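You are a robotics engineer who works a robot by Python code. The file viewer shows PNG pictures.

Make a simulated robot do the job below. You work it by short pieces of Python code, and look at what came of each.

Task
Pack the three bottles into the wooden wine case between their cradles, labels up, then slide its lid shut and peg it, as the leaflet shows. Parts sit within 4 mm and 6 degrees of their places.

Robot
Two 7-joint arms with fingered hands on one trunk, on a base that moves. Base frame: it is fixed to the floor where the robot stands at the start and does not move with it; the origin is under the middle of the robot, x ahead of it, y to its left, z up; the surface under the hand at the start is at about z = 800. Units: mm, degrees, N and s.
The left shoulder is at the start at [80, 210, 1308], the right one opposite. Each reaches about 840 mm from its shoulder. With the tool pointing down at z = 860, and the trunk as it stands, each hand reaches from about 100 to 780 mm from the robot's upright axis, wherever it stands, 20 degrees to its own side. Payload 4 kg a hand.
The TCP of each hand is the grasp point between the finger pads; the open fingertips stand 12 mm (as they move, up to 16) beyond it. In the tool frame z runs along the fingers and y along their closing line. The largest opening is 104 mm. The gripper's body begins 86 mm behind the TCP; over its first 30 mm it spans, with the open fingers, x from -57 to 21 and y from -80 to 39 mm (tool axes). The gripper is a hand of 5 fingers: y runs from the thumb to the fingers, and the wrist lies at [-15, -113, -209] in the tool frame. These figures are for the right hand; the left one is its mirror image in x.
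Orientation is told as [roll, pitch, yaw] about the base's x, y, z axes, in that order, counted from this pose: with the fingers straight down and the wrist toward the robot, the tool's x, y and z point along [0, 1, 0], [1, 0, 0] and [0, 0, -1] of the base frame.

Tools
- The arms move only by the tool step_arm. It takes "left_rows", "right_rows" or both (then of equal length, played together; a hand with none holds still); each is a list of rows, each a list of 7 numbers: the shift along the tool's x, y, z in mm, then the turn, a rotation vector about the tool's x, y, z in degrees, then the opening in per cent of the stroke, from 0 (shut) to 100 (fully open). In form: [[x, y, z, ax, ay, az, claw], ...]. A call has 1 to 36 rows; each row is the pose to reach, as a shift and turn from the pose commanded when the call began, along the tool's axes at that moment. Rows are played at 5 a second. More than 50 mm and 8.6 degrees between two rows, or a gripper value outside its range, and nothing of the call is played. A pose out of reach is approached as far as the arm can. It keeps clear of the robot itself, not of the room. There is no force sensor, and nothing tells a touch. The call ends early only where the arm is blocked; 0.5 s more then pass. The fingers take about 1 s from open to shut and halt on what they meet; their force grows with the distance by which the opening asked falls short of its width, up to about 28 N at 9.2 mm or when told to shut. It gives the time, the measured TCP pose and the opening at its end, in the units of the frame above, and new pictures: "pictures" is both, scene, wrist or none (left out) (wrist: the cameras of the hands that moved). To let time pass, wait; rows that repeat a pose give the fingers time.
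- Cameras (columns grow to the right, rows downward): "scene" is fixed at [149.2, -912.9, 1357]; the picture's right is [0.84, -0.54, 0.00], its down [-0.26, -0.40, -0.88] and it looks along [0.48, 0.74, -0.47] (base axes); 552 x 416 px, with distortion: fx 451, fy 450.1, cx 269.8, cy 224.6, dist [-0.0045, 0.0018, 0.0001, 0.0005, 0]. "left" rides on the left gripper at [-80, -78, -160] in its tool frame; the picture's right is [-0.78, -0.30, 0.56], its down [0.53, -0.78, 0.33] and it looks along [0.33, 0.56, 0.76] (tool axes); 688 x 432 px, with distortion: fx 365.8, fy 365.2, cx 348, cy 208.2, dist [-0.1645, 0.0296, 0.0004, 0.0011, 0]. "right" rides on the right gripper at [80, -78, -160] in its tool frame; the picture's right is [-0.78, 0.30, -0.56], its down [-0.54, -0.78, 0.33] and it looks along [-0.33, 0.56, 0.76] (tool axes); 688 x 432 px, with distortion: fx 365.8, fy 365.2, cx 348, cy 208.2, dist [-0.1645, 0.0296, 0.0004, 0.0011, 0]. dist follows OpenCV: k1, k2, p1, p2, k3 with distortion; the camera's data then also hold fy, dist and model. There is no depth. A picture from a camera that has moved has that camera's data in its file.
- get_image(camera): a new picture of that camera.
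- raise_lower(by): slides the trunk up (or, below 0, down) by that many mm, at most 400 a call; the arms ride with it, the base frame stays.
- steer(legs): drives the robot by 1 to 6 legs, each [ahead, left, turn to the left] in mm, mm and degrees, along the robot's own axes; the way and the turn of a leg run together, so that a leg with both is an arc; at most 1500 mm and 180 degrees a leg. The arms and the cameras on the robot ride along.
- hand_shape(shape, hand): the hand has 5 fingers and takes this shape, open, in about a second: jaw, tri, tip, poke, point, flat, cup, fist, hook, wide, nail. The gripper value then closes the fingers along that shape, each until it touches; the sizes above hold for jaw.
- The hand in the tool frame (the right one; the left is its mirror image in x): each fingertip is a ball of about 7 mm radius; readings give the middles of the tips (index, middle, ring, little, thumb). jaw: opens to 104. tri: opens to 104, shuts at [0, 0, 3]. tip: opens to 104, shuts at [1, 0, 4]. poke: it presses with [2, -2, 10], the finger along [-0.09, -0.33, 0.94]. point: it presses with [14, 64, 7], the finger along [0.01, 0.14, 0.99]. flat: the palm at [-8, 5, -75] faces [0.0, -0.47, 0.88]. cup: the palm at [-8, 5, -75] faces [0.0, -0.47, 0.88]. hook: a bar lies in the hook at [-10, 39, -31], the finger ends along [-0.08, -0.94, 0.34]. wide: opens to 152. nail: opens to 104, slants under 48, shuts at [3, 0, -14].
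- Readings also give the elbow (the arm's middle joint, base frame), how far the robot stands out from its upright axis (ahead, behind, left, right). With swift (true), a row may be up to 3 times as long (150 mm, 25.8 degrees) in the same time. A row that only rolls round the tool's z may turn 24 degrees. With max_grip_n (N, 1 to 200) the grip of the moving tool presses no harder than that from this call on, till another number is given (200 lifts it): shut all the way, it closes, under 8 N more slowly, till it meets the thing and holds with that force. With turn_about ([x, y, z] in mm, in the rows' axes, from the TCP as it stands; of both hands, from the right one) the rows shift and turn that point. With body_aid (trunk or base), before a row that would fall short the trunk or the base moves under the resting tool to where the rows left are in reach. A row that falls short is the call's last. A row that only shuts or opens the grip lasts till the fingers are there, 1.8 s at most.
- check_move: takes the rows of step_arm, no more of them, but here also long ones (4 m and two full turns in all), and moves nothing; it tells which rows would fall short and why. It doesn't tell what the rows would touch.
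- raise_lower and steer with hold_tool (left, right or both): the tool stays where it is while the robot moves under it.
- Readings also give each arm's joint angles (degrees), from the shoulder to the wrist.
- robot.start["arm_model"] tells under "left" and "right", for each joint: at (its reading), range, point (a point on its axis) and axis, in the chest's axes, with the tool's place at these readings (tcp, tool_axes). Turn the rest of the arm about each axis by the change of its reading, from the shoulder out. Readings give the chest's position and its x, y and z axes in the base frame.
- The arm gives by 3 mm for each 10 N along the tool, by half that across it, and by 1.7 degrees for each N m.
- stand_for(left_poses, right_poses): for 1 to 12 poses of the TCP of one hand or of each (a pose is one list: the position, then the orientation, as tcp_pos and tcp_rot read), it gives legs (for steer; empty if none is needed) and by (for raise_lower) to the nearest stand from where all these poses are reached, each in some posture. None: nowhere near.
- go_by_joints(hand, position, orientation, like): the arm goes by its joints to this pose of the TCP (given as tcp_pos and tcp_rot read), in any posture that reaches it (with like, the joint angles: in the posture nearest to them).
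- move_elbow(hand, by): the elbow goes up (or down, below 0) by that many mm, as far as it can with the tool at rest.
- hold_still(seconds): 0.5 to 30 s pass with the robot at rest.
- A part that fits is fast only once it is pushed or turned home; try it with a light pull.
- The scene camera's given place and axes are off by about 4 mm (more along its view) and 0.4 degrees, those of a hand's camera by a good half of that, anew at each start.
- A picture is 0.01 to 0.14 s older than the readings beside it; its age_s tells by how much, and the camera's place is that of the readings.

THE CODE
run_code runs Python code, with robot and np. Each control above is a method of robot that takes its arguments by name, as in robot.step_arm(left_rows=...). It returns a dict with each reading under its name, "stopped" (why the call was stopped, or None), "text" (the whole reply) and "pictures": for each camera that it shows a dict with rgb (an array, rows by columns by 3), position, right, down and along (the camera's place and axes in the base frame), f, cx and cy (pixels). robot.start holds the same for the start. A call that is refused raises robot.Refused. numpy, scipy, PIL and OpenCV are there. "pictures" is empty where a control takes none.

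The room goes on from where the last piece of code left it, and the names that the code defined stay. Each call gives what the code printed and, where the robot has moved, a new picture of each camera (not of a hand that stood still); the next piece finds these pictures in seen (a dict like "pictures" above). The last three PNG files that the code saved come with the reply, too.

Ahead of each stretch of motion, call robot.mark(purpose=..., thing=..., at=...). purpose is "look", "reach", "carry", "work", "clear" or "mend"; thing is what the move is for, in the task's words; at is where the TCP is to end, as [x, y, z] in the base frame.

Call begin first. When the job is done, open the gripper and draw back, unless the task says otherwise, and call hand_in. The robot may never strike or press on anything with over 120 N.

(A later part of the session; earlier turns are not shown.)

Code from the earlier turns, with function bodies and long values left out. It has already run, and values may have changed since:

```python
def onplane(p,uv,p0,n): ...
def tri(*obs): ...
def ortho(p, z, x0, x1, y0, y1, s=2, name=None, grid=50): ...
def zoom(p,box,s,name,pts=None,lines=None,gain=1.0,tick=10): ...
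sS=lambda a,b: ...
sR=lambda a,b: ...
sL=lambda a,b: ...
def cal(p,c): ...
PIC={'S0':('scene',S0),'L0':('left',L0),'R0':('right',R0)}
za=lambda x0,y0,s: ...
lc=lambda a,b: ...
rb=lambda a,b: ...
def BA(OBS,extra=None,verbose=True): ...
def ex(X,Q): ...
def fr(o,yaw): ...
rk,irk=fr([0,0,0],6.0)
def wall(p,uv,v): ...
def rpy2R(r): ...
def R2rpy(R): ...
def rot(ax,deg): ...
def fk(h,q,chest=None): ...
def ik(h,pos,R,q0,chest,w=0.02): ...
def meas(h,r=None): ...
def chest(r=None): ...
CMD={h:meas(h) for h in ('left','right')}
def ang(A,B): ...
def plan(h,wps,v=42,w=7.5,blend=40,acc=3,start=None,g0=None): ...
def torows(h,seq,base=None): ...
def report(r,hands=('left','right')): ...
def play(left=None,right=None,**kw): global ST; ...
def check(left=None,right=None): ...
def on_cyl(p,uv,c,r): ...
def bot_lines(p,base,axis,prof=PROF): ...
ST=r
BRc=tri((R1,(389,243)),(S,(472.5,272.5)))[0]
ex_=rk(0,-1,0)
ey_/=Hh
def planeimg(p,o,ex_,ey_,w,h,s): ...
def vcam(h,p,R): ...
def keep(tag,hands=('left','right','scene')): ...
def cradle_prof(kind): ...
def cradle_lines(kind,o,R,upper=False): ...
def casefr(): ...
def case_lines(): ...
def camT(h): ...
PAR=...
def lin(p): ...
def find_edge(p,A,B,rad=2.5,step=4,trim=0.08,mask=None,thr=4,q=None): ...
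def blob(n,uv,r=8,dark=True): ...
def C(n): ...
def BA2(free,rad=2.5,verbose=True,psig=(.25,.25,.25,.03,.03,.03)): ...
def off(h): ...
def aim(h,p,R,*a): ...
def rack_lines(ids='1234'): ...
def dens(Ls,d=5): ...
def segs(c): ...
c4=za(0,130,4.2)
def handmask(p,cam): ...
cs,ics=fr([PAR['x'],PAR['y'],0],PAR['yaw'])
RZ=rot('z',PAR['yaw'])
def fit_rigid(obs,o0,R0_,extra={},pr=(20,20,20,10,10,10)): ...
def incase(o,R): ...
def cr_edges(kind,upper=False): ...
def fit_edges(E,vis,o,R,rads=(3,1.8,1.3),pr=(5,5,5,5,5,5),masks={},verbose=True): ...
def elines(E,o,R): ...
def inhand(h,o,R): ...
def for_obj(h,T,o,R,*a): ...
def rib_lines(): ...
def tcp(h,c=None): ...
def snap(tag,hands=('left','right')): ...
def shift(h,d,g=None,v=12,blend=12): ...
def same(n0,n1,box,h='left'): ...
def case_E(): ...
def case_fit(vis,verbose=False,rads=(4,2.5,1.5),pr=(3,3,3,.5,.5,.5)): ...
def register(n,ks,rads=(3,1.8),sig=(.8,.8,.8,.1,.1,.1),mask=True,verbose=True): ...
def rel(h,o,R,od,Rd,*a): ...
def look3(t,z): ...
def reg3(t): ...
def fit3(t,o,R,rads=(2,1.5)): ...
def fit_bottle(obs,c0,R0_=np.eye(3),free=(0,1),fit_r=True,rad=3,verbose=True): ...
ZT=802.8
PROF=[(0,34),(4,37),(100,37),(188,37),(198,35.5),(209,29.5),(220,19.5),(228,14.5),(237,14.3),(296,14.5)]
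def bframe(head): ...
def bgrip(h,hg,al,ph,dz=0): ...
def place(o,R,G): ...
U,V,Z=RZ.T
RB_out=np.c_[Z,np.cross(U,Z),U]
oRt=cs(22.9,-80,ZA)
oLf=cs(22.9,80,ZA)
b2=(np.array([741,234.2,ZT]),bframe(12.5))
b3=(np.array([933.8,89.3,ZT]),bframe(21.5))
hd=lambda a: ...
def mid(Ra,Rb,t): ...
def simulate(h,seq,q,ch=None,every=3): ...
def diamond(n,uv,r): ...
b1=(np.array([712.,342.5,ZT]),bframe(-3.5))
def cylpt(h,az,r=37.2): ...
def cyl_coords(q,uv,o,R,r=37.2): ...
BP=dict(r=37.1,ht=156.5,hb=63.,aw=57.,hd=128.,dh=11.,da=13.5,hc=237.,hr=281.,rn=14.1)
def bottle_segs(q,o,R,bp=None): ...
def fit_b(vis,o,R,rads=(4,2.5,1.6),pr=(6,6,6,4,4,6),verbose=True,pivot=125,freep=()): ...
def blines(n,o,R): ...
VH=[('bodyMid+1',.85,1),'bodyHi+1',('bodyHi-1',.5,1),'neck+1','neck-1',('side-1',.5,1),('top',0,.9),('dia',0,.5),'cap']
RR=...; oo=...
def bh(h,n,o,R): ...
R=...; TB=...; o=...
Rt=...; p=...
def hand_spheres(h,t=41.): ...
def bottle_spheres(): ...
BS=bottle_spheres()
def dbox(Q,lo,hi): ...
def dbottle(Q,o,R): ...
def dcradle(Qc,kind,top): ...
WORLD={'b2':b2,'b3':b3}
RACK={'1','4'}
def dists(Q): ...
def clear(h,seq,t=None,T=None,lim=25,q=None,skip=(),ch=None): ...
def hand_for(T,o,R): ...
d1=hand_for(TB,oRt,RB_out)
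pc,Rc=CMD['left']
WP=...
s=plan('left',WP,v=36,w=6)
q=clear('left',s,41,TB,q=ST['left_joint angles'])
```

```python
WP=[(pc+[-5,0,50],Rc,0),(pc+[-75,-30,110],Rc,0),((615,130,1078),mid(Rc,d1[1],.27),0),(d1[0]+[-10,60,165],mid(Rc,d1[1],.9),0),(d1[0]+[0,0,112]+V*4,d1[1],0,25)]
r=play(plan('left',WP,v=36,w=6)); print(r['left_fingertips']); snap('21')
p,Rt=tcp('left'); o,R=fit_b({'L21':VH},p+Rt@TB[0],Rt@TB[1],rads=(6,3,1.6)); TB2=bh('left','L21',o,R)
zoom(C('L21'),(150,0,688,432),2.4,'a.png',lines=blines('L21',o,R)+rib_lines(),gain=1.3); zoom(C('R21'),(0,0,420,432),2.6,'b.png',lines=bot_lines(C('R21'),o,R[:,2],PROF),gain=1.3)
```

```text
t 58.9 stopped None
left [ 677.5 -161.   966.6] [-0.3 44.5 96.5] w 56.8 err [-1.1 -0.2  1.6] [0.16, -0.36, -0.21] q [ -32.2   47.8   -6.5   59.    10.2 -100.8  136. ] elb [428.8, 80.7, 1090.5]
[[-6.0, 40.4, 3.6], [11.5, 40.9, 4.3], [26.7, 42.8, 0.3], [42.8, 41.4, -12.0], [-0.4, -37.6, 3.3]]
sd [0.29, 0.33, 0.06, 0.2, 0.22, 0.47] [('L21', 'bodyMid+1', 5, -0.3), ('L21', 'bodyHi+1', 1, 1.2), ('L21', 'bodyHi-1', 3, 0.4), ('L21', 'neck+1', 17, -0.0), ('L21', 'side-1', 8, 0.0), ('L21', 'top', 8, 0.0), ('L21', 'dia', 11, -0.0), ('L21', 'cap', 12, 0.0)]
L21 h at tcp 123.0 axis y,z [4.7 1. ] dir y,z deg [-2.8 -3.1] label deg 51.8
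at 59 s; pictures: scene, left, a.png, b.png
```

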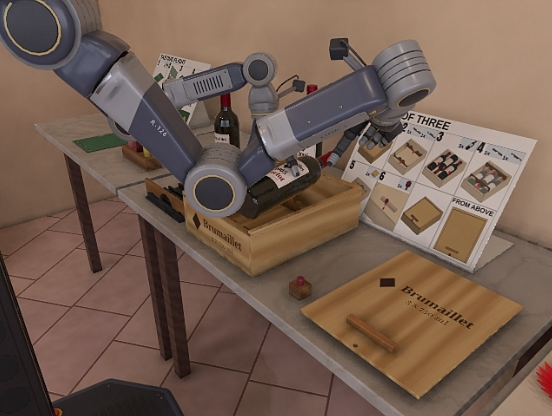

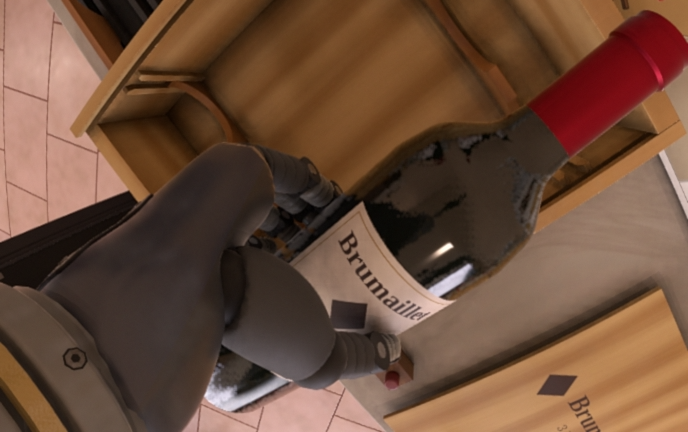

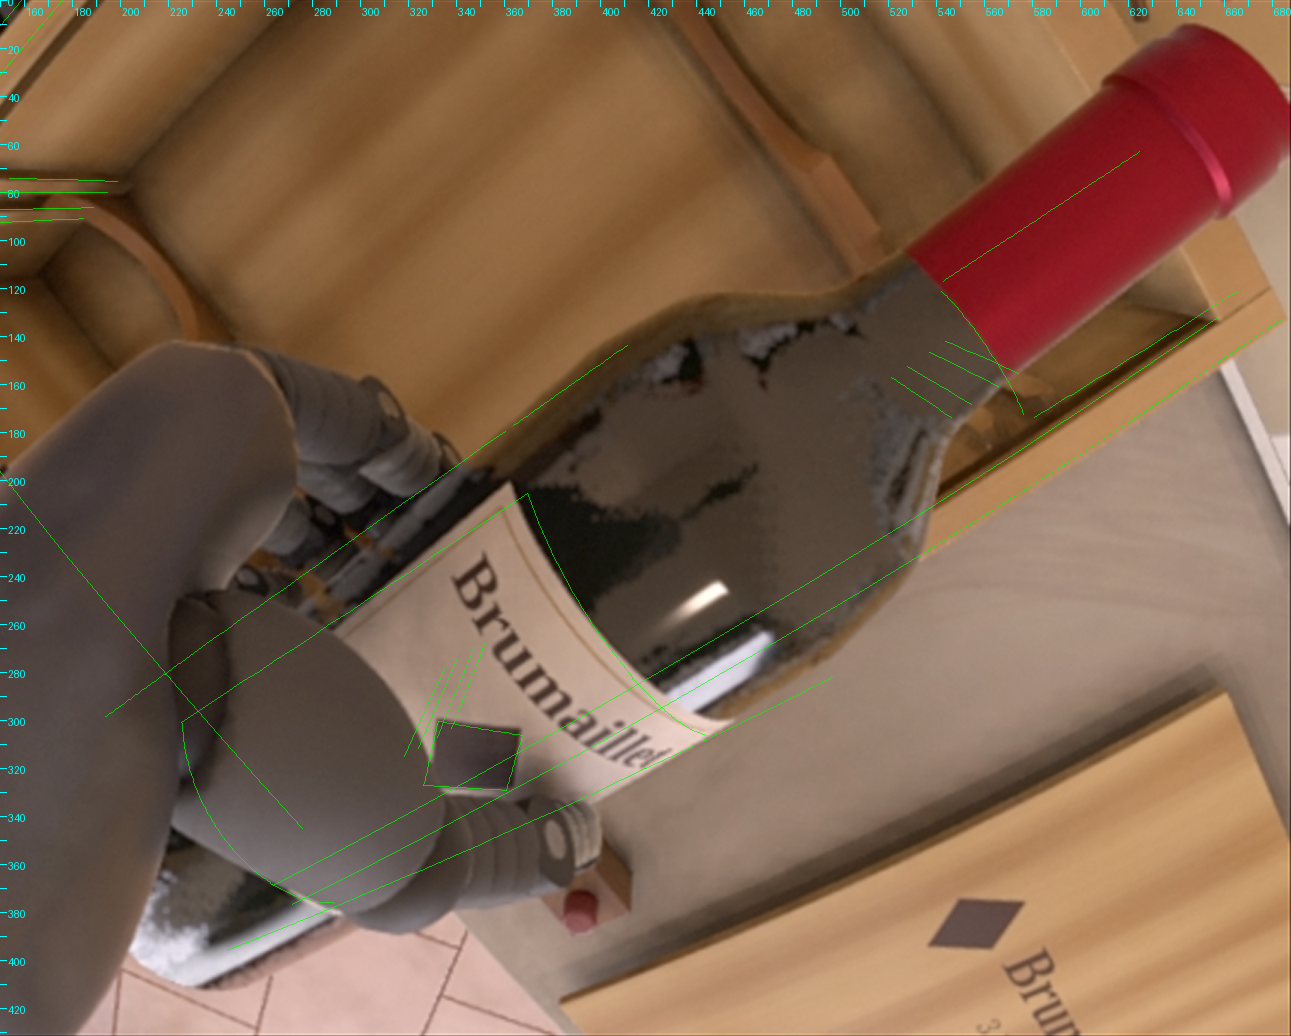

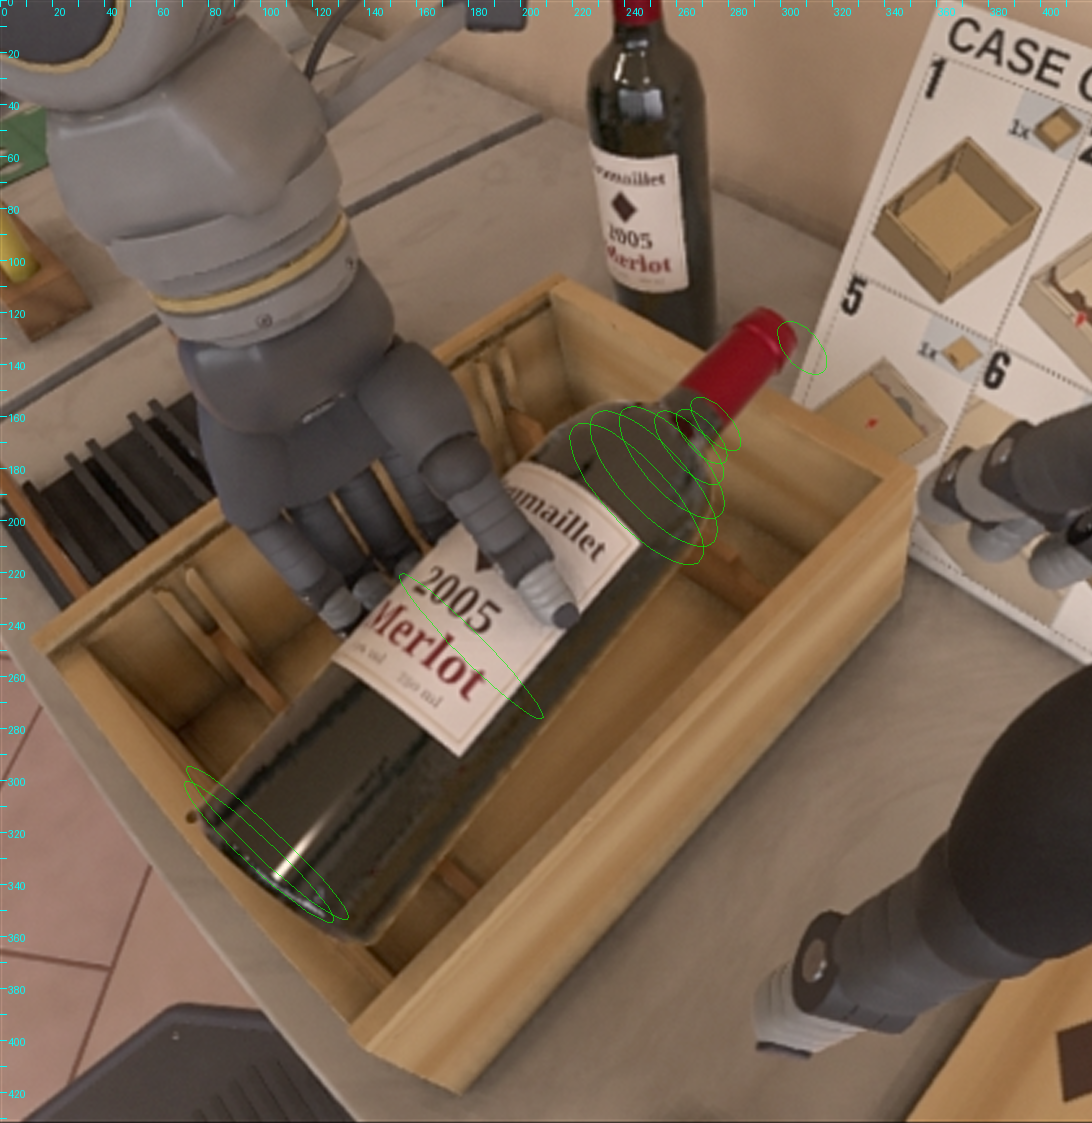

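```python
register('L21',['oL','iL','fi','rfL0','rfL1','rfL2','rfL3',('oR',.72,1),('oB',.85,1)])
register('R21',[('oL',0,.2),'iR','fo','bR','vFR','vBR','rfL0','rfL2',('oB',.0,.3),('oB',.8,1)])
a21=za(150,0,2.4); b21=za(0,0,2.6)
def bpts(n,z,**k):
    M={'tl':cylpt(BP['ht'],-BP['aw']),'tr':cylpt(BP['ht'],BP['aw']),'bl':cylpt(BP['hb'],-BP['aw']),'br':cylpt(BP['hb'],BP['aw']),'dia':cylpt(BP['hd'],0),'cap':[0,0,237],'ring':[0,0,281],'top':[0,0,293],'base':[0,0,0]}
    return [(n,M[a],z(*b)) for a,b in k.items()]
ob=bpts('L21',a21,tl=(511,481),dia=(477,763),ring=(1170,140))+bpts('R21',b21,br=(461,757),tr=(640,543))
o,R=fit_rigid(ob,o,R)
VR=['bodyLo+1','bodyLo-1','bodyMid+1',('bot',0.1,1),('side+1',0,.45),('top',.4,1),'neck+1','neck-1','cap']
o,R=fit_b({'L21':VH,'R21':VR},o,R,rads=(5,3,1.6)); TB2=bh('left','L21',o,R)
def bcase(o,R):
    a=RZ.T@R[:,2]; xb=RZ.T@R[:,0]; print('base',ics(o).round(1),'top',ics(o+295*R[:,2]).round(1),'label roll',round(np.degrees(np.arctan2(xb[1],xb[2])),1))
bcase(o,R)
zoom(C('L21'),(150,0,688,432),2.4,'a.png',lines=blines('L21',o,R),gain=1.3); zoom(C('R21'),(60,100,340,380),4,'b.png',lines=bot_lines(C('R21'),o,R[:,2],PROF)+blines('R21',o,R),gain=1.3)
```

```text
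L21 [-1.54, -0.28, -0.59, 0.02, 0.13, -0.06] [('oL', 21, 0.1), ('iL', 15, -0.5), ('fi', 13, -0.3), ('rfL0', 11, 0.0), ('rfL1', 8, -0.1), ('rfL2', 11, -0.1), ('rfL3', 11, -0.1), ('oR', 39, 0.0), ('oB', 12, -0.0)]
R21 [-0.65, -0.13, 1.22, -0.01, -0.03, 0.06] [('oL', 14, 0.1), ('iR', 60, -0.0), ('fo', 36, -0.1), ('bR', 54, -0.1), ('vFR', 10, -0.1), ('rfL0', 8, -0.0), ('rfL2', 8, 0.0), ('oB', 10, 0.1), ('oB', 4, -0.1)]
res [-0.1, 2.0, 0.3, -1.3, -0.0, -0.0, -0.6, 0.0, 0.2, -0.9] {}
sd [0.13, 0.13, 0.06, 0.07, 0.1, 0.31] [('L21', 'bodyMid+1', 6, 0.6), ('L21', 'bodyHi+1', 10, 1.5), ('L21', 'bodyHi-1', 6, 0.1), ('L21', 'neck+1', 17, -0.8), ('L21', 'neck-1', 23, -0.1), ('L21', 'side-1', 23, 0.7), ('L21', 'top', 25, 0.1), ('L21', 'dia', 13, 0.4), ('L21', 'cap', 12, -0.7), ('R21', 'bodyLo+1', 7, 0.4), ('R21', 'bodyLo-1', 9, -1.7), ('R21', 'bodyMid+1', 11, 0.8), ('R21', 'bot', 18, 0.3), ('R21', 'top', 12, 0.3), ('R21', 'neck-1', 7, 0.9), ('R21', 'cap', 10, 0.2)]
L21 h at tcp 123.8 axis y,z [2.8 1. ] dir y,z deg [ 1.6 -6.6] label deg 46.8
base [ 22.3 -87.5 955.5] top [315.5 -61.6 974.8] label roll -2.2
at 59 s; pictures: a.png, b.png
```

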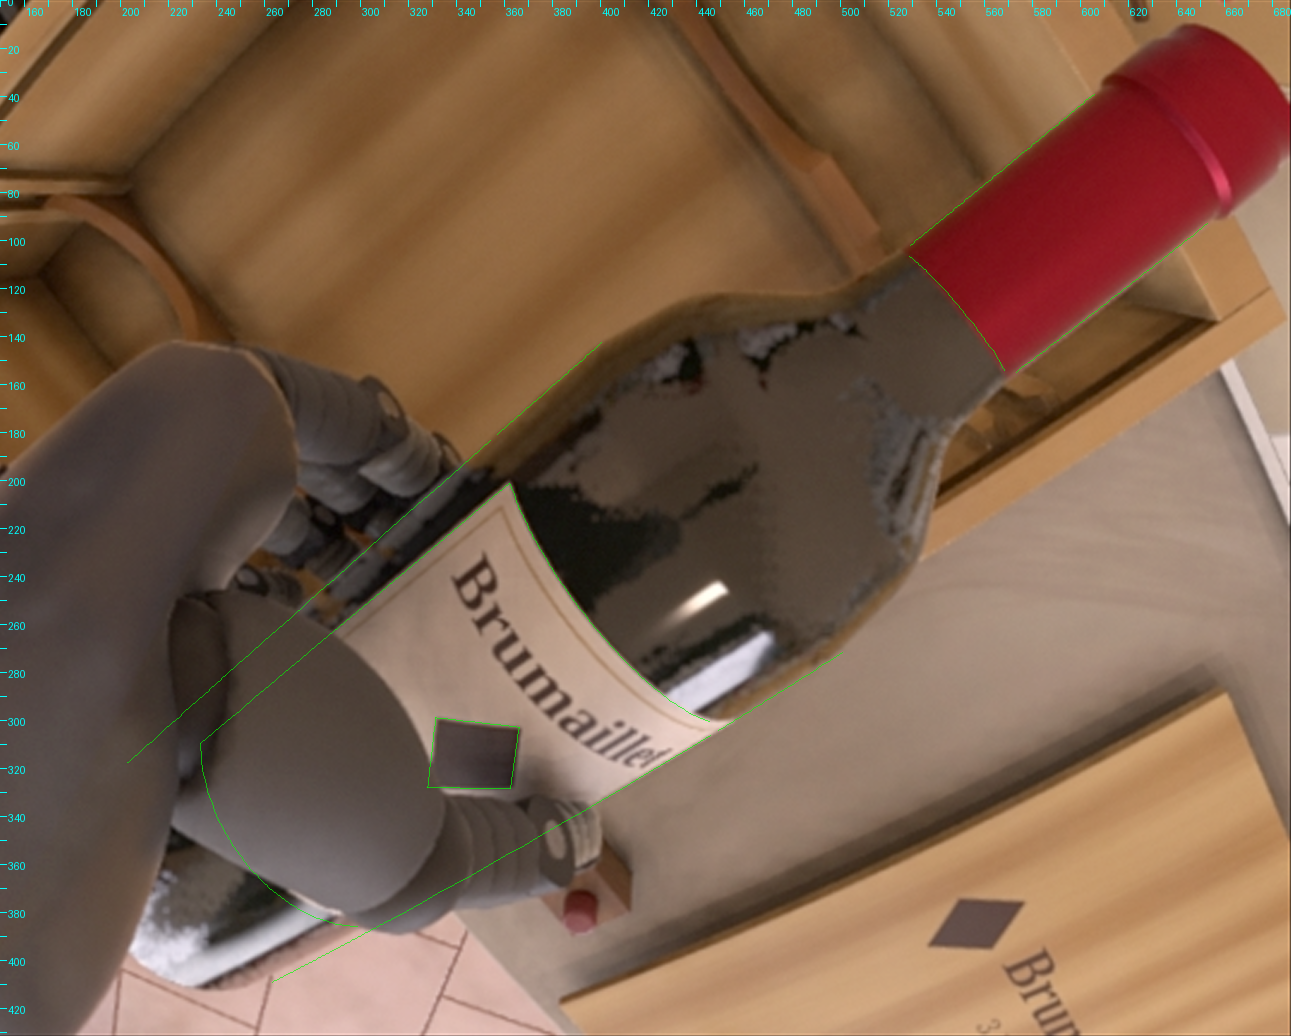

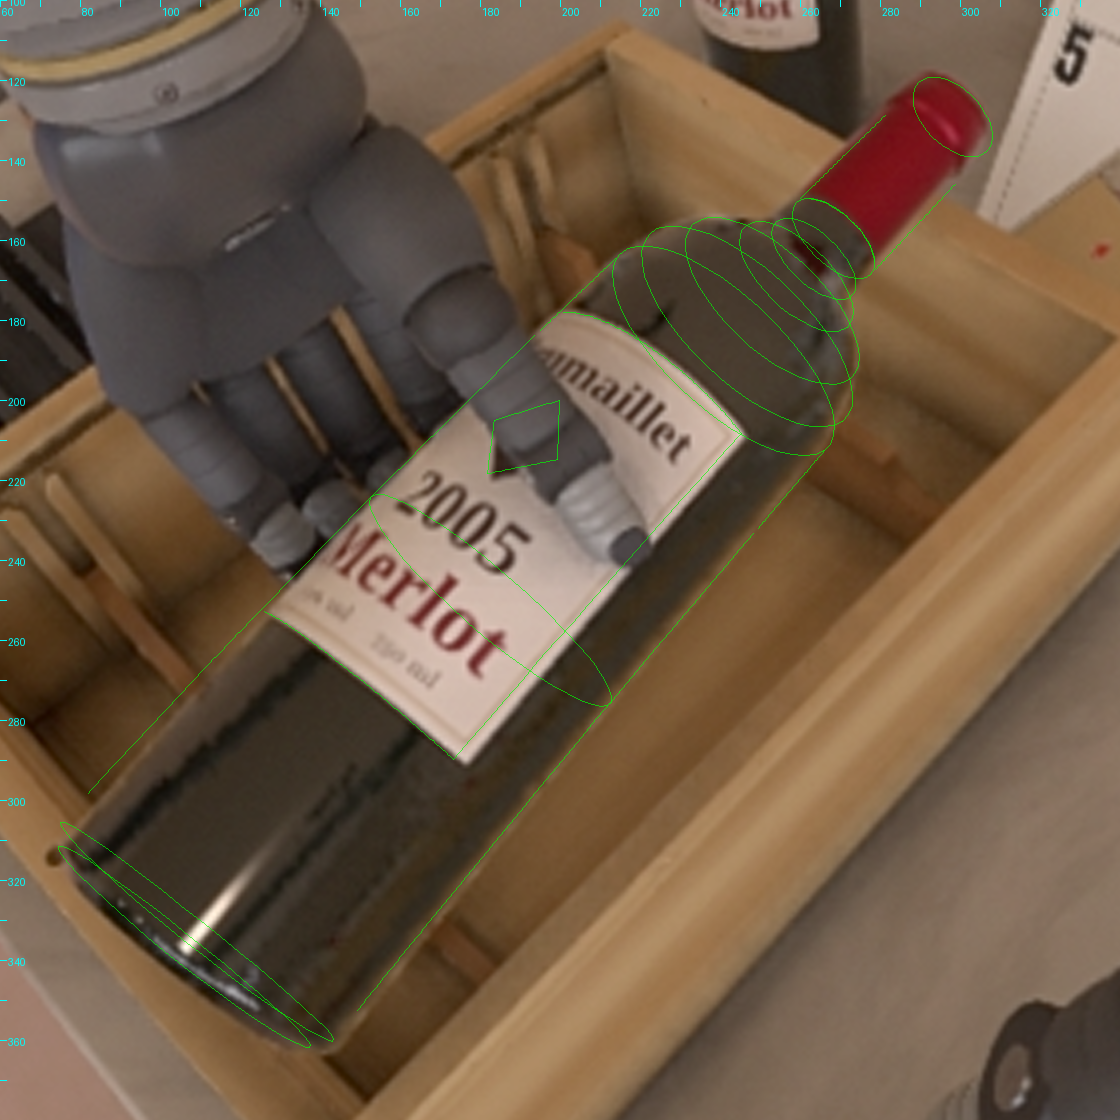

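```python
o,R=fit_b({'L21':VH,'R21':VR},o+V*-.8,R,rads=(4,3.5,3),verbose=False); bcase(o,R); TB2=bh('left','L21',o,R)
WP=[rel('left',o,R,oRt+V*3+[0,0,100],RB_out,0,12),rel('left',o,R,oRt+V*2+[0,0,34],RB_out,0,18)]
s=plan('left',WP,v=20,w=5,blend=20); clear('left',s,40,TB2,lim=12)
r=play(s); print(r['left_fingertips']); snap('22')
register('L22',['oL','iL','rfL0','rfL1','rfL2','rfL3',('oR',.72,1)])
register('R22',[('oL',0,.2),'iR','fo','bR','vFR','vBR','rfL0','rfL2',('oB',.0,.3),('oB',.8,1)])
p,Rt=tcp('left'); o,R=fit_b({'L22':VH},p+Rt@TB2[0],Rt@TB2[1],rads=(6,4,2.5,1.6)); bcase(o,R); TB3=bh('left','L22',o,R)
zoom(C('L22'),(150,0,688,432),2.4,'a.png',lines=blines('L22',o,R)+rib_lines(),gain=1.3); zoom(C('R22'),(60,120,360,420),3.8,'b.png',lines=bot_lines(C('R22'),o,R[:,2],PROF)+blines('R22',o,R),gain=1.3)
```

```text
base [ 22.5 -87.5 954.3] top [315.6 -61.4 975.5] label roll -2.9
L21 h at tcp 123.6 axis y,z [3.2 1.3] dir y,z deg [ 1.4 -6.9] label deg 47.5
9 rows; closest: {('held', 'wallF'): (8.3, 8), ('held', 'wallB'): (6.2, 6), ('held', 'wallR'): (8.5, 8), ('hand', 'wallR'): (8.4, 8), ('held', 'crF'): (8.7, 8)}
t 62.0 stopped None
left [ 678.3 -162.3  889.3] [ 5.9 47.3 96. ] w 56.8 err [-1.8 -0.2  1. ] [0.08, -0.02, 0.03] q [-30.8  46.2  -4.5  45.9  13.9 -88.9 126.2] elb [425.8, 89.2, 1088.5]
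[[-6.0, 40.4, 3.6], [9.4, 41.1, 4.1], [26.7, 42.8, 0.3], [42.8, 41.4, -12.0], [-0.4, -37.6, 3.3]]
L22 [-0.84, -0.02, 0.68, 0.04, 0.05, 0.04] [('oL', 1, -0.0), ('rfL0', 17, 0.1), ('rfL1', 13, 0.1), ('rfL2', 18, -0.1), ('rfL3', 18, -0.1), ('oR', 20, -0.0)]
R22 [-0.46, -0.05, 1.35, -0.02, -0.01, 0.04] [('oL', 14, 0.1), ('iR', 60, 0.0), ('fo', 42, -0.1), ('bR', 54, -0.2), ('vFR', 10, -0.1), ('rfL0', 8, -0.0), ('rfL2', 8, 0.1), ('oB', 10, 0.1), ('oB', 9, -0.1)]
sd [0.26, 0.22, 0.05, 0.12, 0.17, 0.38] [('L22', 'bodyMid+1', 6, -0.6), ('L22', 'bodyHi+1', 13, -0.1), ('L22', 'bodyHi-1', 6, -0.7), ('L22', 'neck+1', 23, -0.4), ('L22', 'neck-1', 21, 0.2), ('L22', 'side-1', 23, 0.9), ('L22', 'top', 25, 0.0), ('L22', 'dia', 14, 0.4), ('L22', 'cap', 13, -0.1)]
base [ 23.8 -76.8 884.6] top [318.8 -79.6 884.9] label roll -0.3
L22 h at tcp 123.8 axis y,z [3.5 2.8] dir y,z deg [ 0.6 -6.6] label deg 47.7
at 62 s; pictures: scene, left, a.png, b.png
```

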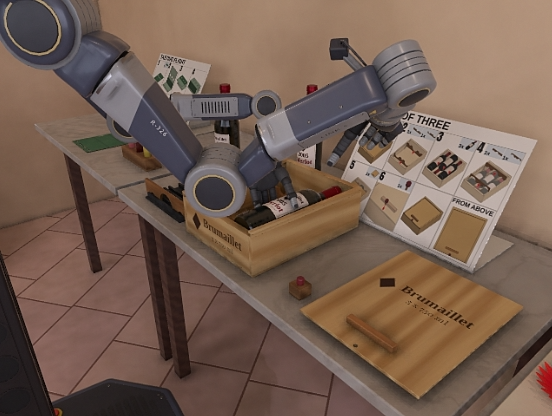

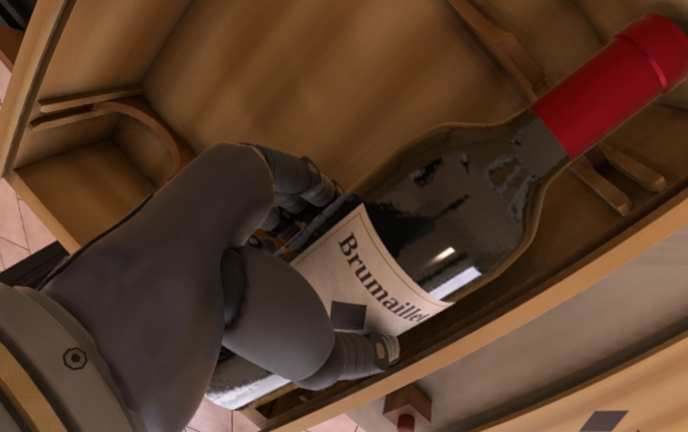

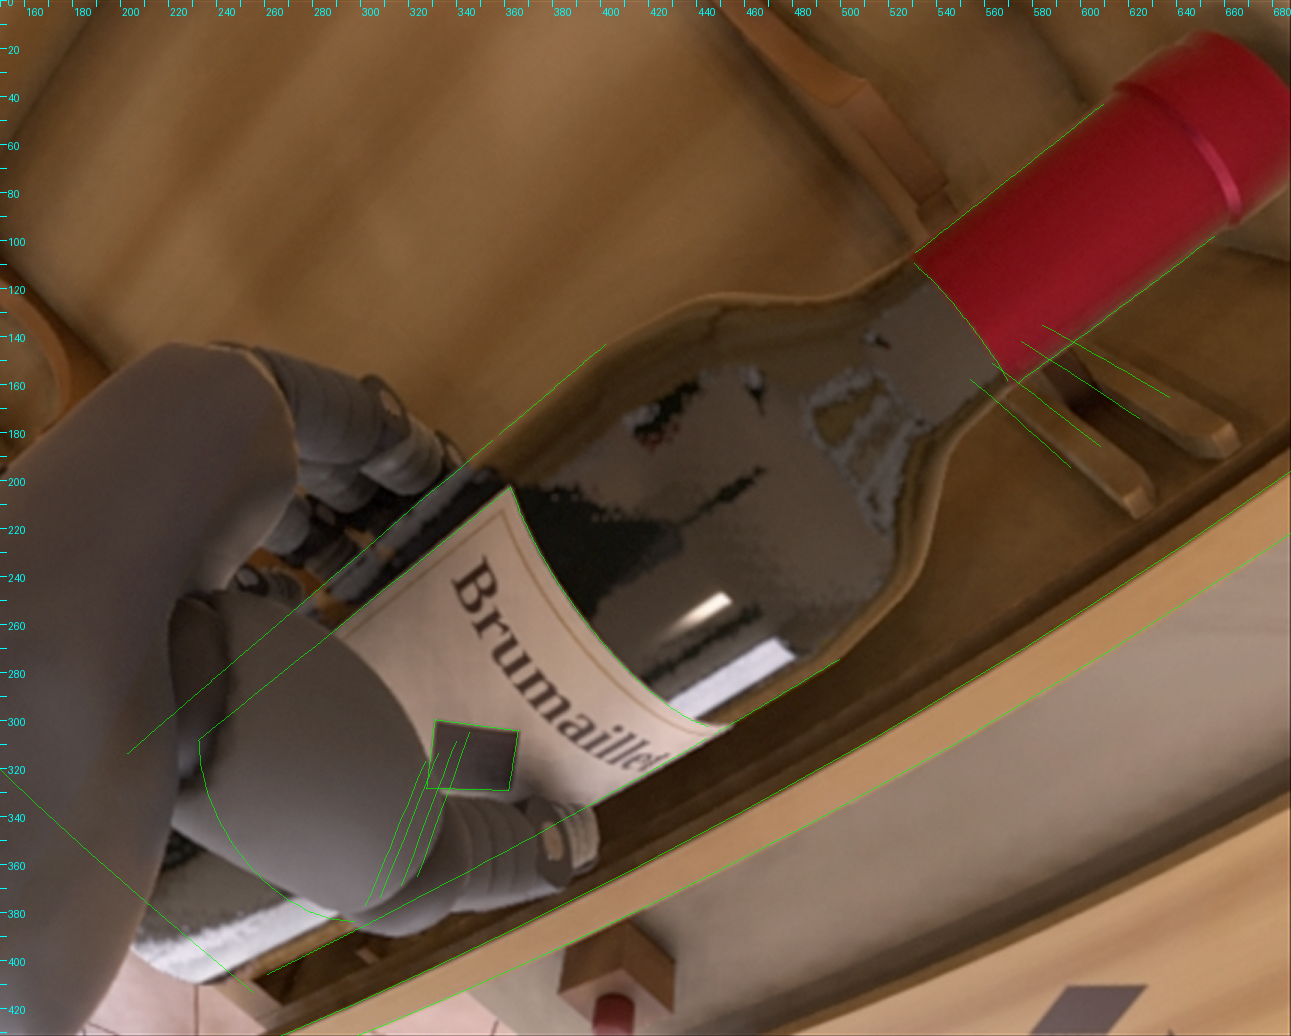

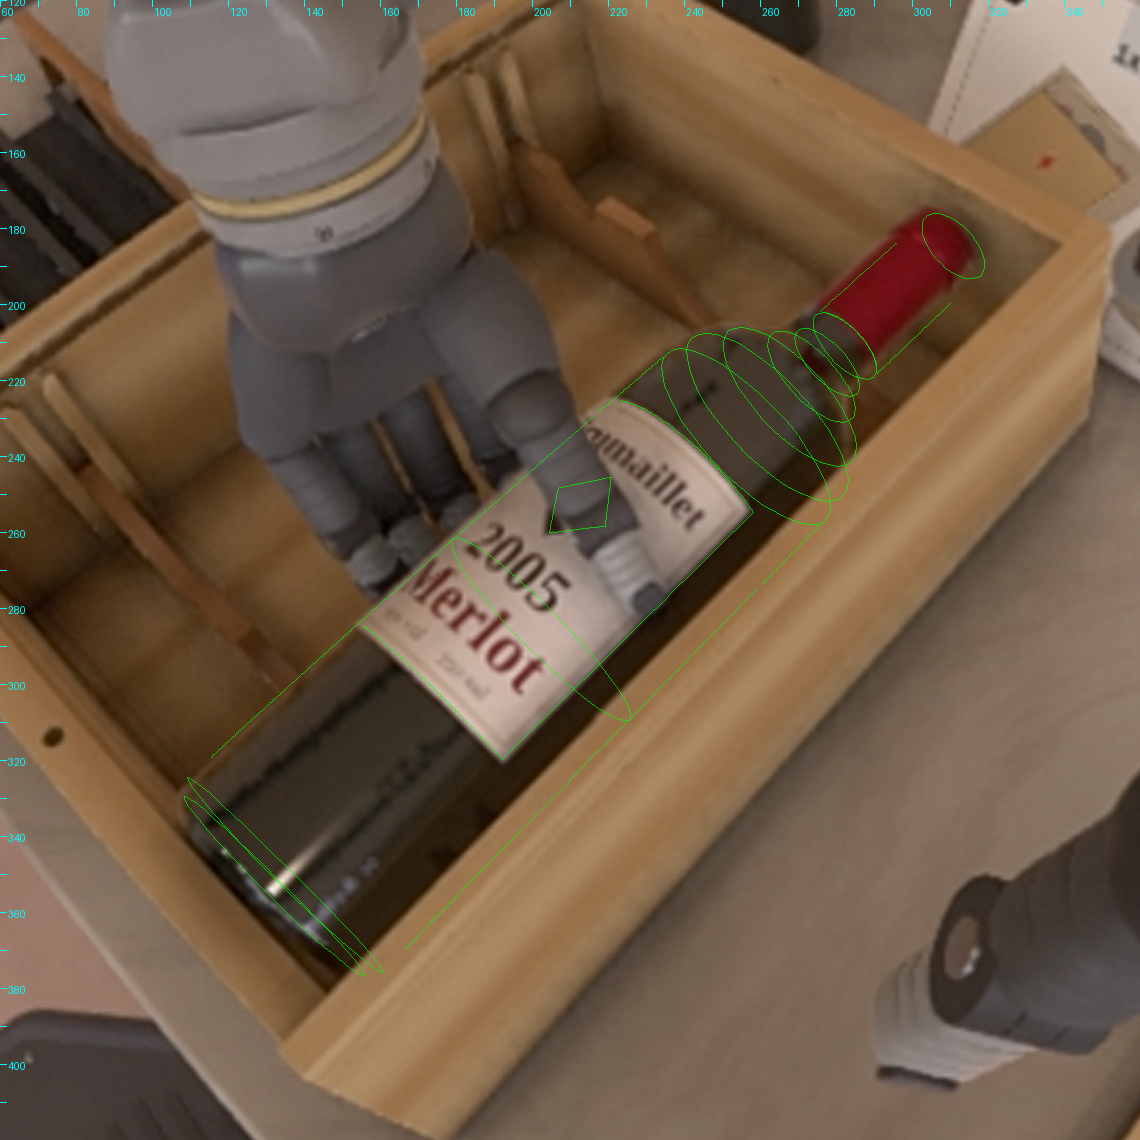

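```python
VR2=['bodyLo-1',('bot',0.1,1),('side+1',0,.45),('top',.4,1),'neck+1','neck-1','cap']
o,R=fit_b({'L22':VH,'R22':VR2},o,R,rads=(4,3.5,3)); bcase(o,R)
s=plan('left',[rel('left',o,R,oRt+V*.5+[0,0,18],RB_out,0,9),rel('left',o,R,oRt+V*.3+[0,0,-.5],RB_out,0,6)],v=10,blend=10)
r=play(s); print(r['left_fingertips']); snap('23')
register('L23',['rfL0','rfL1','rfL2','rfL3',('oR',.3,.8),('iR',.3,.8)])
register('R23',[('oL',0,.2),'iR','fo','bR','vFR','vBR','rfL0','rfL2',('oB',.0,.3),('oB',.8,1)])
o,R=fit_b({'L23':VH,'R23':VR2},oRt,RB_out,rads=(5,3.5,3)); bcase(o,R); TB3=bh('left','L23',o,R)
zoom(C('L23'),(150,0,688,432),2.4,'a.png',lines=blines('L23',o,R),gain=1.5); zoom(C('R23'),(60,120,360,420),3.8,'b.png',lines=bot_lines(C('R23'),o,R[:,2],PROF)+blines('R23',o,R),gain=1.4)
```

```text
sd [0.16, 0.16, 0.04, 0.08, 0.11, 0.34] [('L22', 'bodyMid+1', 6, -1.3), ('L22', 'bodyHi+1', 13, -0.6), ('L22', 'bodyHi-1', 5, -0.9), ('L22', 'neck+1', 23, -0.2), ('L22', 'neck-1', 22, 0.1), ('L22', 'side-1', 23, 0.9), ('L22', 'top', 24, 0.2), ('L22', 'dia', 14, 0.9), ('L22', 'cap', 13, 0.0), ('R22', 'bodyLo-1', 11, -0.2), ('R22', 'bot', 18, -0.6), ('R22', 'side+1', 10, 0.8), ('R22', 'top', 12, -0.2), ('R22', 'neck+1', 1, 2.4), ('R22', 'neck-1', 6, 1.7), ('R22', 'cap', 9, -0.6)]
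base [ 23.9 -77.2 882.2] top [318.9 -79.4 885.8] label roll -0.5
t 63.6 stopped None
left [ 678.4 -163.4  856.5] [ 6.9 47.7 97. ] w 56.8 err [-0.9  0.3 -0. ] [0.21, -0.03, -0.13] q [-31.   46.2  -3.9  39.8  14.4 -83.2 124.9] elb [423.9, 84.9, 1086.5]
[[-6.0, 40.4, 3.6], [9.4, 41.1, 4.1], [26.7, 42.8, 0.3], [42.8, 41.4, -12.0], [-0.4, -37.6, 3.3]]
L23 [-0.79, -0.28, 1.04, 0.0, 0.03, 0.02] [('rfL0', 20, 0.1), ('rfL1', 15, 0.1), ('rfL2', 21, -0.1), ('rfL3', 22, -0.1), ('oR', 45, 0.0), ('iR', 41, -0.1)]
R23 [-0.56, -0.01, 1.41, -0.02, -0.01, 0.04] [('oL', 14, 0.1), ('iR', 60, -0.0), ('fo', 43, -0.1), ('bR', 54, -0.1), ('vFR', 10, -0.1), ('rfL0', 8, -0.1), ('rfL2', 8, 0.1), ('oB', 4, -0.1), ('oB', 9, -0.0)]
sd [0.16, 0.16, 0.04, 0.08, 0.1, 0.32] [('L23', 'bodyMid+1', 6, -0.3), ('L23', 'bodyHi+1', 15, 0.1), ('L23', 'bodyHi-1', 7, -0.4), ('L23', 'neck+1', 22, -0.2), ('L23', 'neck-1', 16, -0.3), ('L23', 'side-1', 23, 1.1), ('L23', 'top', 25, 0.1), ('L23', 'dia', 14, 0.6), ('L23', 'cap', 13, -0.1), ('R23', 'bodyLo-1', 11, -0.8), ('R23', 'bot', 17, 0.0), ('R23', 'top', 11, 0.1), ('R23', 'neck+1', 6, 0.3), ('R23', 'neck-1', 6, 0.8), ('R23', 'cap', 9, -0.4)]
base [ 22.5 -79.5 853.7] top [317.5 -79.8 852.9] label roll 0.5
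L23 h at tcp 123.5 axis y,z [4.  3.8] dir y,z deg [ 0.3 -7.1] label deg 47.4
at 64 s; pictures: scene, left, a.png, b.png
```

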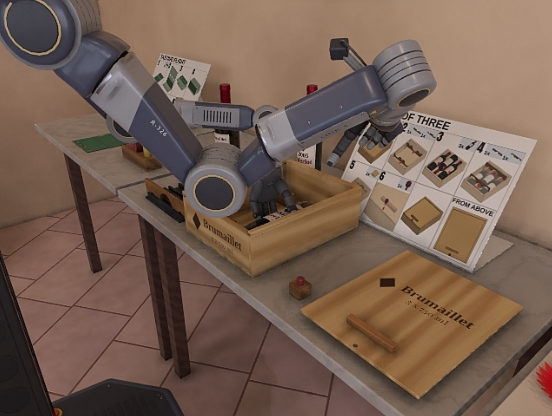

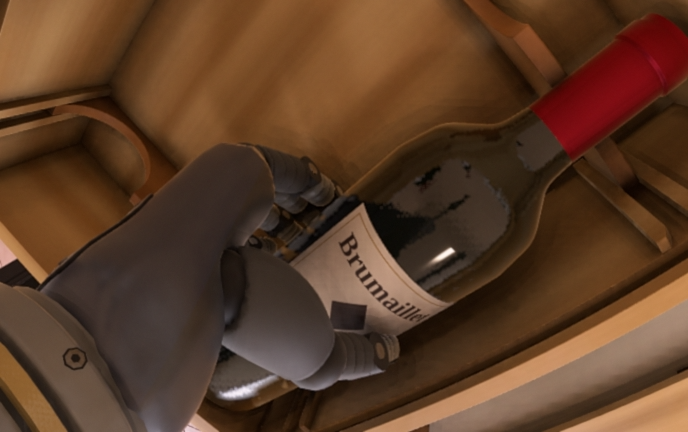

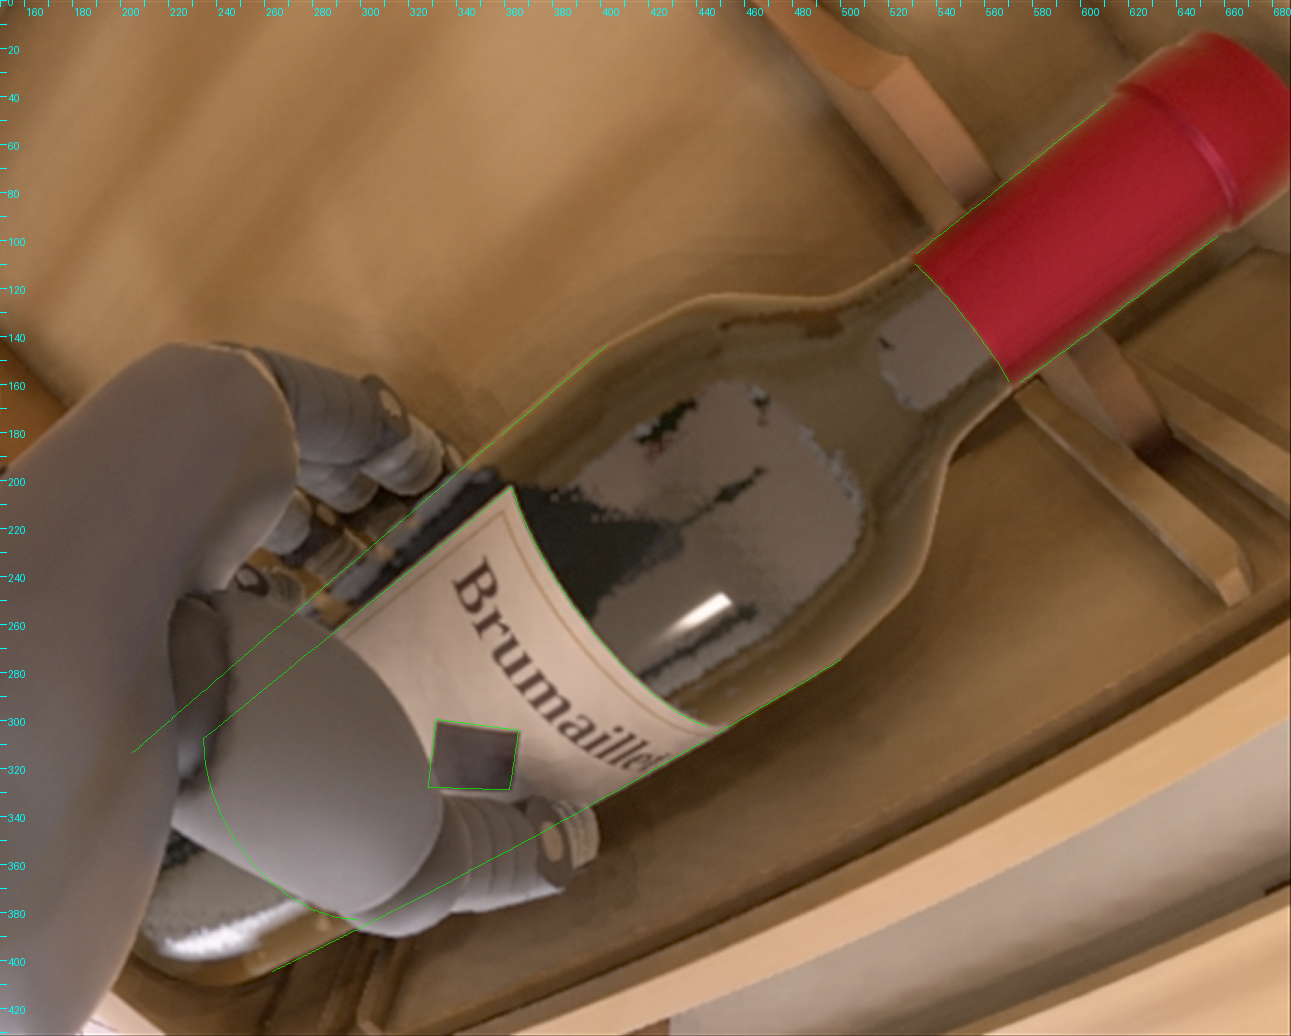

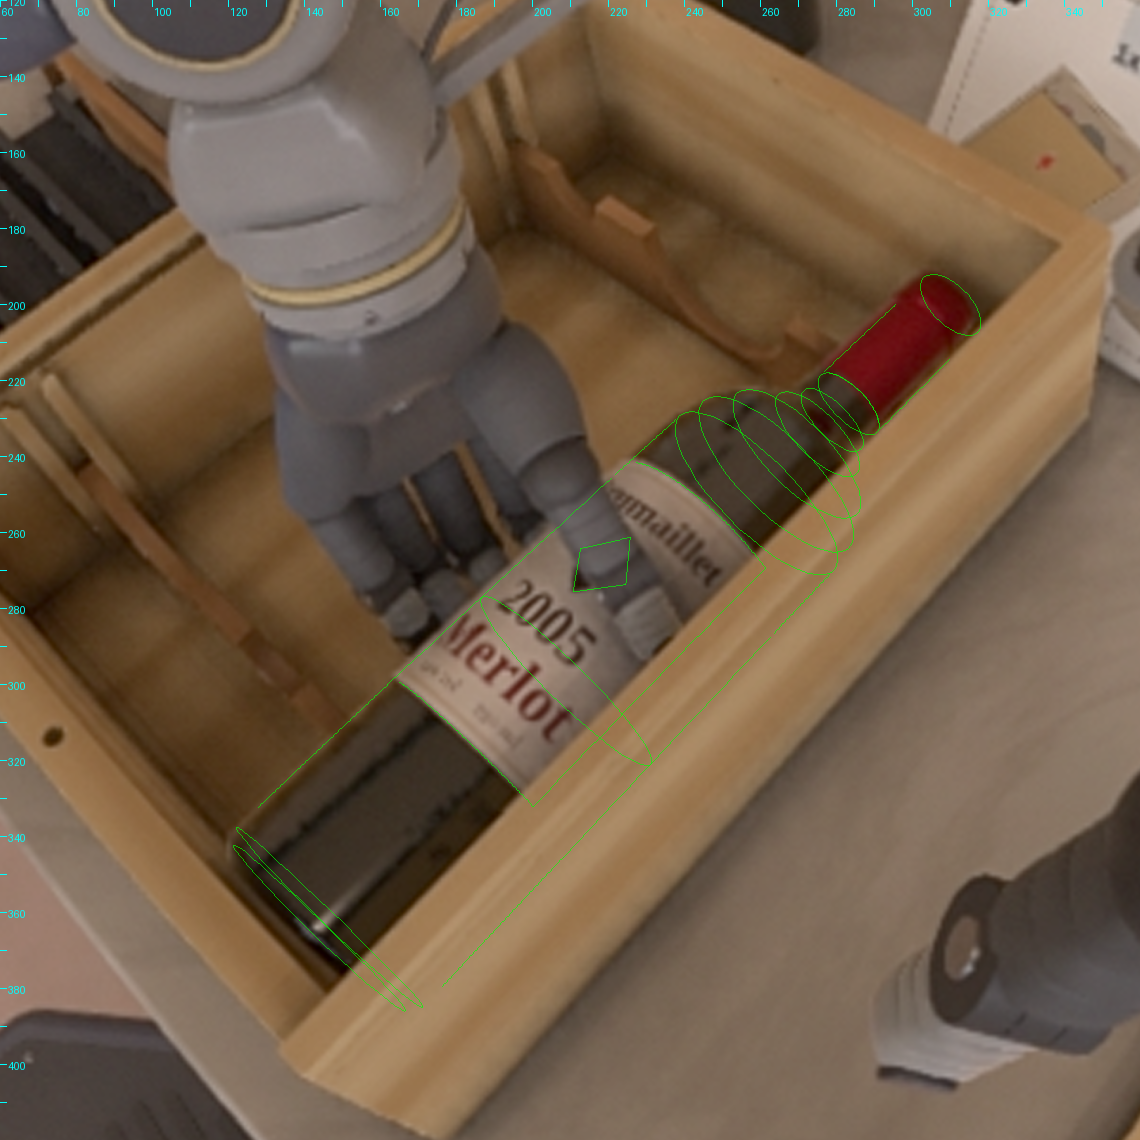

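```python
WORLD['b1']=(o,R)
p0,R0_=CMD['left']; pr_=p0+R0_[:,1]*2.5+[0,0,-.3]
GN=bgrip('left',268,62,15,-1.5); gn=place(*b3,GN); print(gn[0],R2rpy(gn[1]),np.degrees(np.arctan2(gn[1][1,2],gn[1][0,2])))
WPL=[(pr_-R0_[:,2]*35,R0_,77,14),(pr_-R0_[:,2]*50+[0,0,85],R0_,70),((760,-10,1050),mid(R0_,gn[1],.5),62),(gn[0]-105*hd(5)+[0,0,18],mid(R0_,gn[1],.95),62),(gn[0]-45*gn[1][:,2],gn[1],62,25)]
s=plan('left',WPL,start=(pr_,R0_),g0=77); q=clear('left',s,q=ST['left_joint angles'],lim=30); print(q); check(s)
q=clear('left',[(gn[0],gn[1],62)],q=q,lim=40)
bH=(np.array([835,45,ZT+125]),bframe(14)); gH=place(*bH,GN); G3=bgrip('right',116,45,-2,0); g3=place(*bH,G3); d3=hand_for((-G3[1].T@G3[0],G3[1].T),oLf,RB_out)
del WORLD['b3']; TN=(-GN[1].T@GN[0],GN[1].T)
s2=plan('left',[(gn[0]+[0,0,60],gn[1],0),(gn[0]+[-8,0,125],gn[1],0),(gH[0],gH[1],0)],start=gn,g0=0); qL=clear('left',s2,20,TN,q=q,lim=30,skip=('table',)); print(qL,fk('left',qL,chest())[2][[3,5]])
WORLD['b3']=b3
WPR=[(g3[0]-150*hd(45)+[0,0,15],mid(CMD['right'][1],g3[1],.85),100),(g3[0]-60*g3[1][:,2],g3[1],100,30)]
s3=plan('right',WPR); qR=clear('right',s3,q=robot.get_image(camera='scene') and [30.8,46.6,7.4,71.7,50.6,-111.8,-28.5],lim=30); print(g3[0],R2rpy(g3[1]),qR,fk('right',qR,chest())[2][[3,5]]); check(None,s3)
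T3=(-G3[1].T@G3[0],G3[1].T); del WORLD['b3']
s4=plan('right',[(d3[0]+[40,0,170],mid(g3[1],d3[1],.6),0),(d3[0]+[0,0,115],d3[1],0),(d3[0],d3[1],0)],start=g3,g0=0); print(clear('right',s4,41,T3,q=qR,lim=20)); WORLD['b3']=b3
```

```text
[ 932.7   90.3 1070.8] [-75.    0.   49.5] -40.5
21 rows; closest: {('hand', 'table'): (8.3, 0), ('hand', 'floor'): (2.8, 0), ('hand', 'wallR'): (5.7, 0), ('hand', 'crF'): (28.4, 0), ('hand', 'b1'): (3.0, 0), ('hand', 'b2'): (12.5, 20), ('hand', 'b3'): (30.0, 18)}
[  5.4  29.5 -12.7  73.6  -4.8 -24.7  92.1]
21 rows: every row is in reach
left fingertips at the last pose, as now bent (base frame): [[929.0, 146.0, 1088.0], [926.0, 149.0, 1072.0], [920.0, 155.0, 1057.0], [907.0, 164.0, 1045.0], [876.0, 88.0, 1083.0]]
1 rows; closest: {('hand', 'b2'): (38.0, 0), ('hand', 'b3'): (17.9, 0)}
8 rows; closest: {('held', 'wallL'): (16.2, 7), ('held', 'wallB'): (16.2, 7)}
[  0.1  31.2 -13.5  96.   -0.2 -48.4  88.2] [[ 391.7  193.1 1042.9]
 [ 611.8  123.2 1235.5]]
14 rows; closest: {}
[ 835.    45.  1043.8] [ 92.   0. -31.] [-29.8  16.4  17.4  71.3 113.1 -10.  -26.9] [[ 306.3 -193.4 1016. ]
 [ 599.5 -126.7 1019.5]]
14 rows: right hand would fall short: row 8, 9, 10, 11, 12, 13, 14 (row 8: the arm would meet the other arm; short by 27.0 mm and 7.0 degrees; the last pose is in reach with the trunk moved by -150.0 mm; with body_aid the robot looks for a place from which the rows are in reach)
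right fingertips at the last pose, as now bent (base frame): [[854.0, -34.0, 1048.0], [856.0, -33.0, 1031.0], [854.0, -36.0, 1014.0], [843.0, -51.0, 999.0], [754.0, 26.0, 1042.0]]
17 rows; closest: {('held', 'wallL'): (6.1, 16), ('held', 'wallB'): (7.6, 16), ('IK', 'fail'): (np.float64(-5.077734426858963), 5), ('held', 'wallF'): (7.2, 14), ('hand', 'wallL'): (4.5, 16), ('held', 'crF'): (0.2, 16), ('hand', 'floor'): (4.9, 16), ('hand', 'crF'): (14.1, 16), ('held', 'floor'): (7.2, 16), ('held', 'crB'): (2.0, 16), ('hand', 'table'): (10.4, 16), ('held', 'table'): (12.7, 16)}
[ -58.1   71.   113.6   68.2  109.4   63.8 -117.1]
at 64 s; pictures: scene
```

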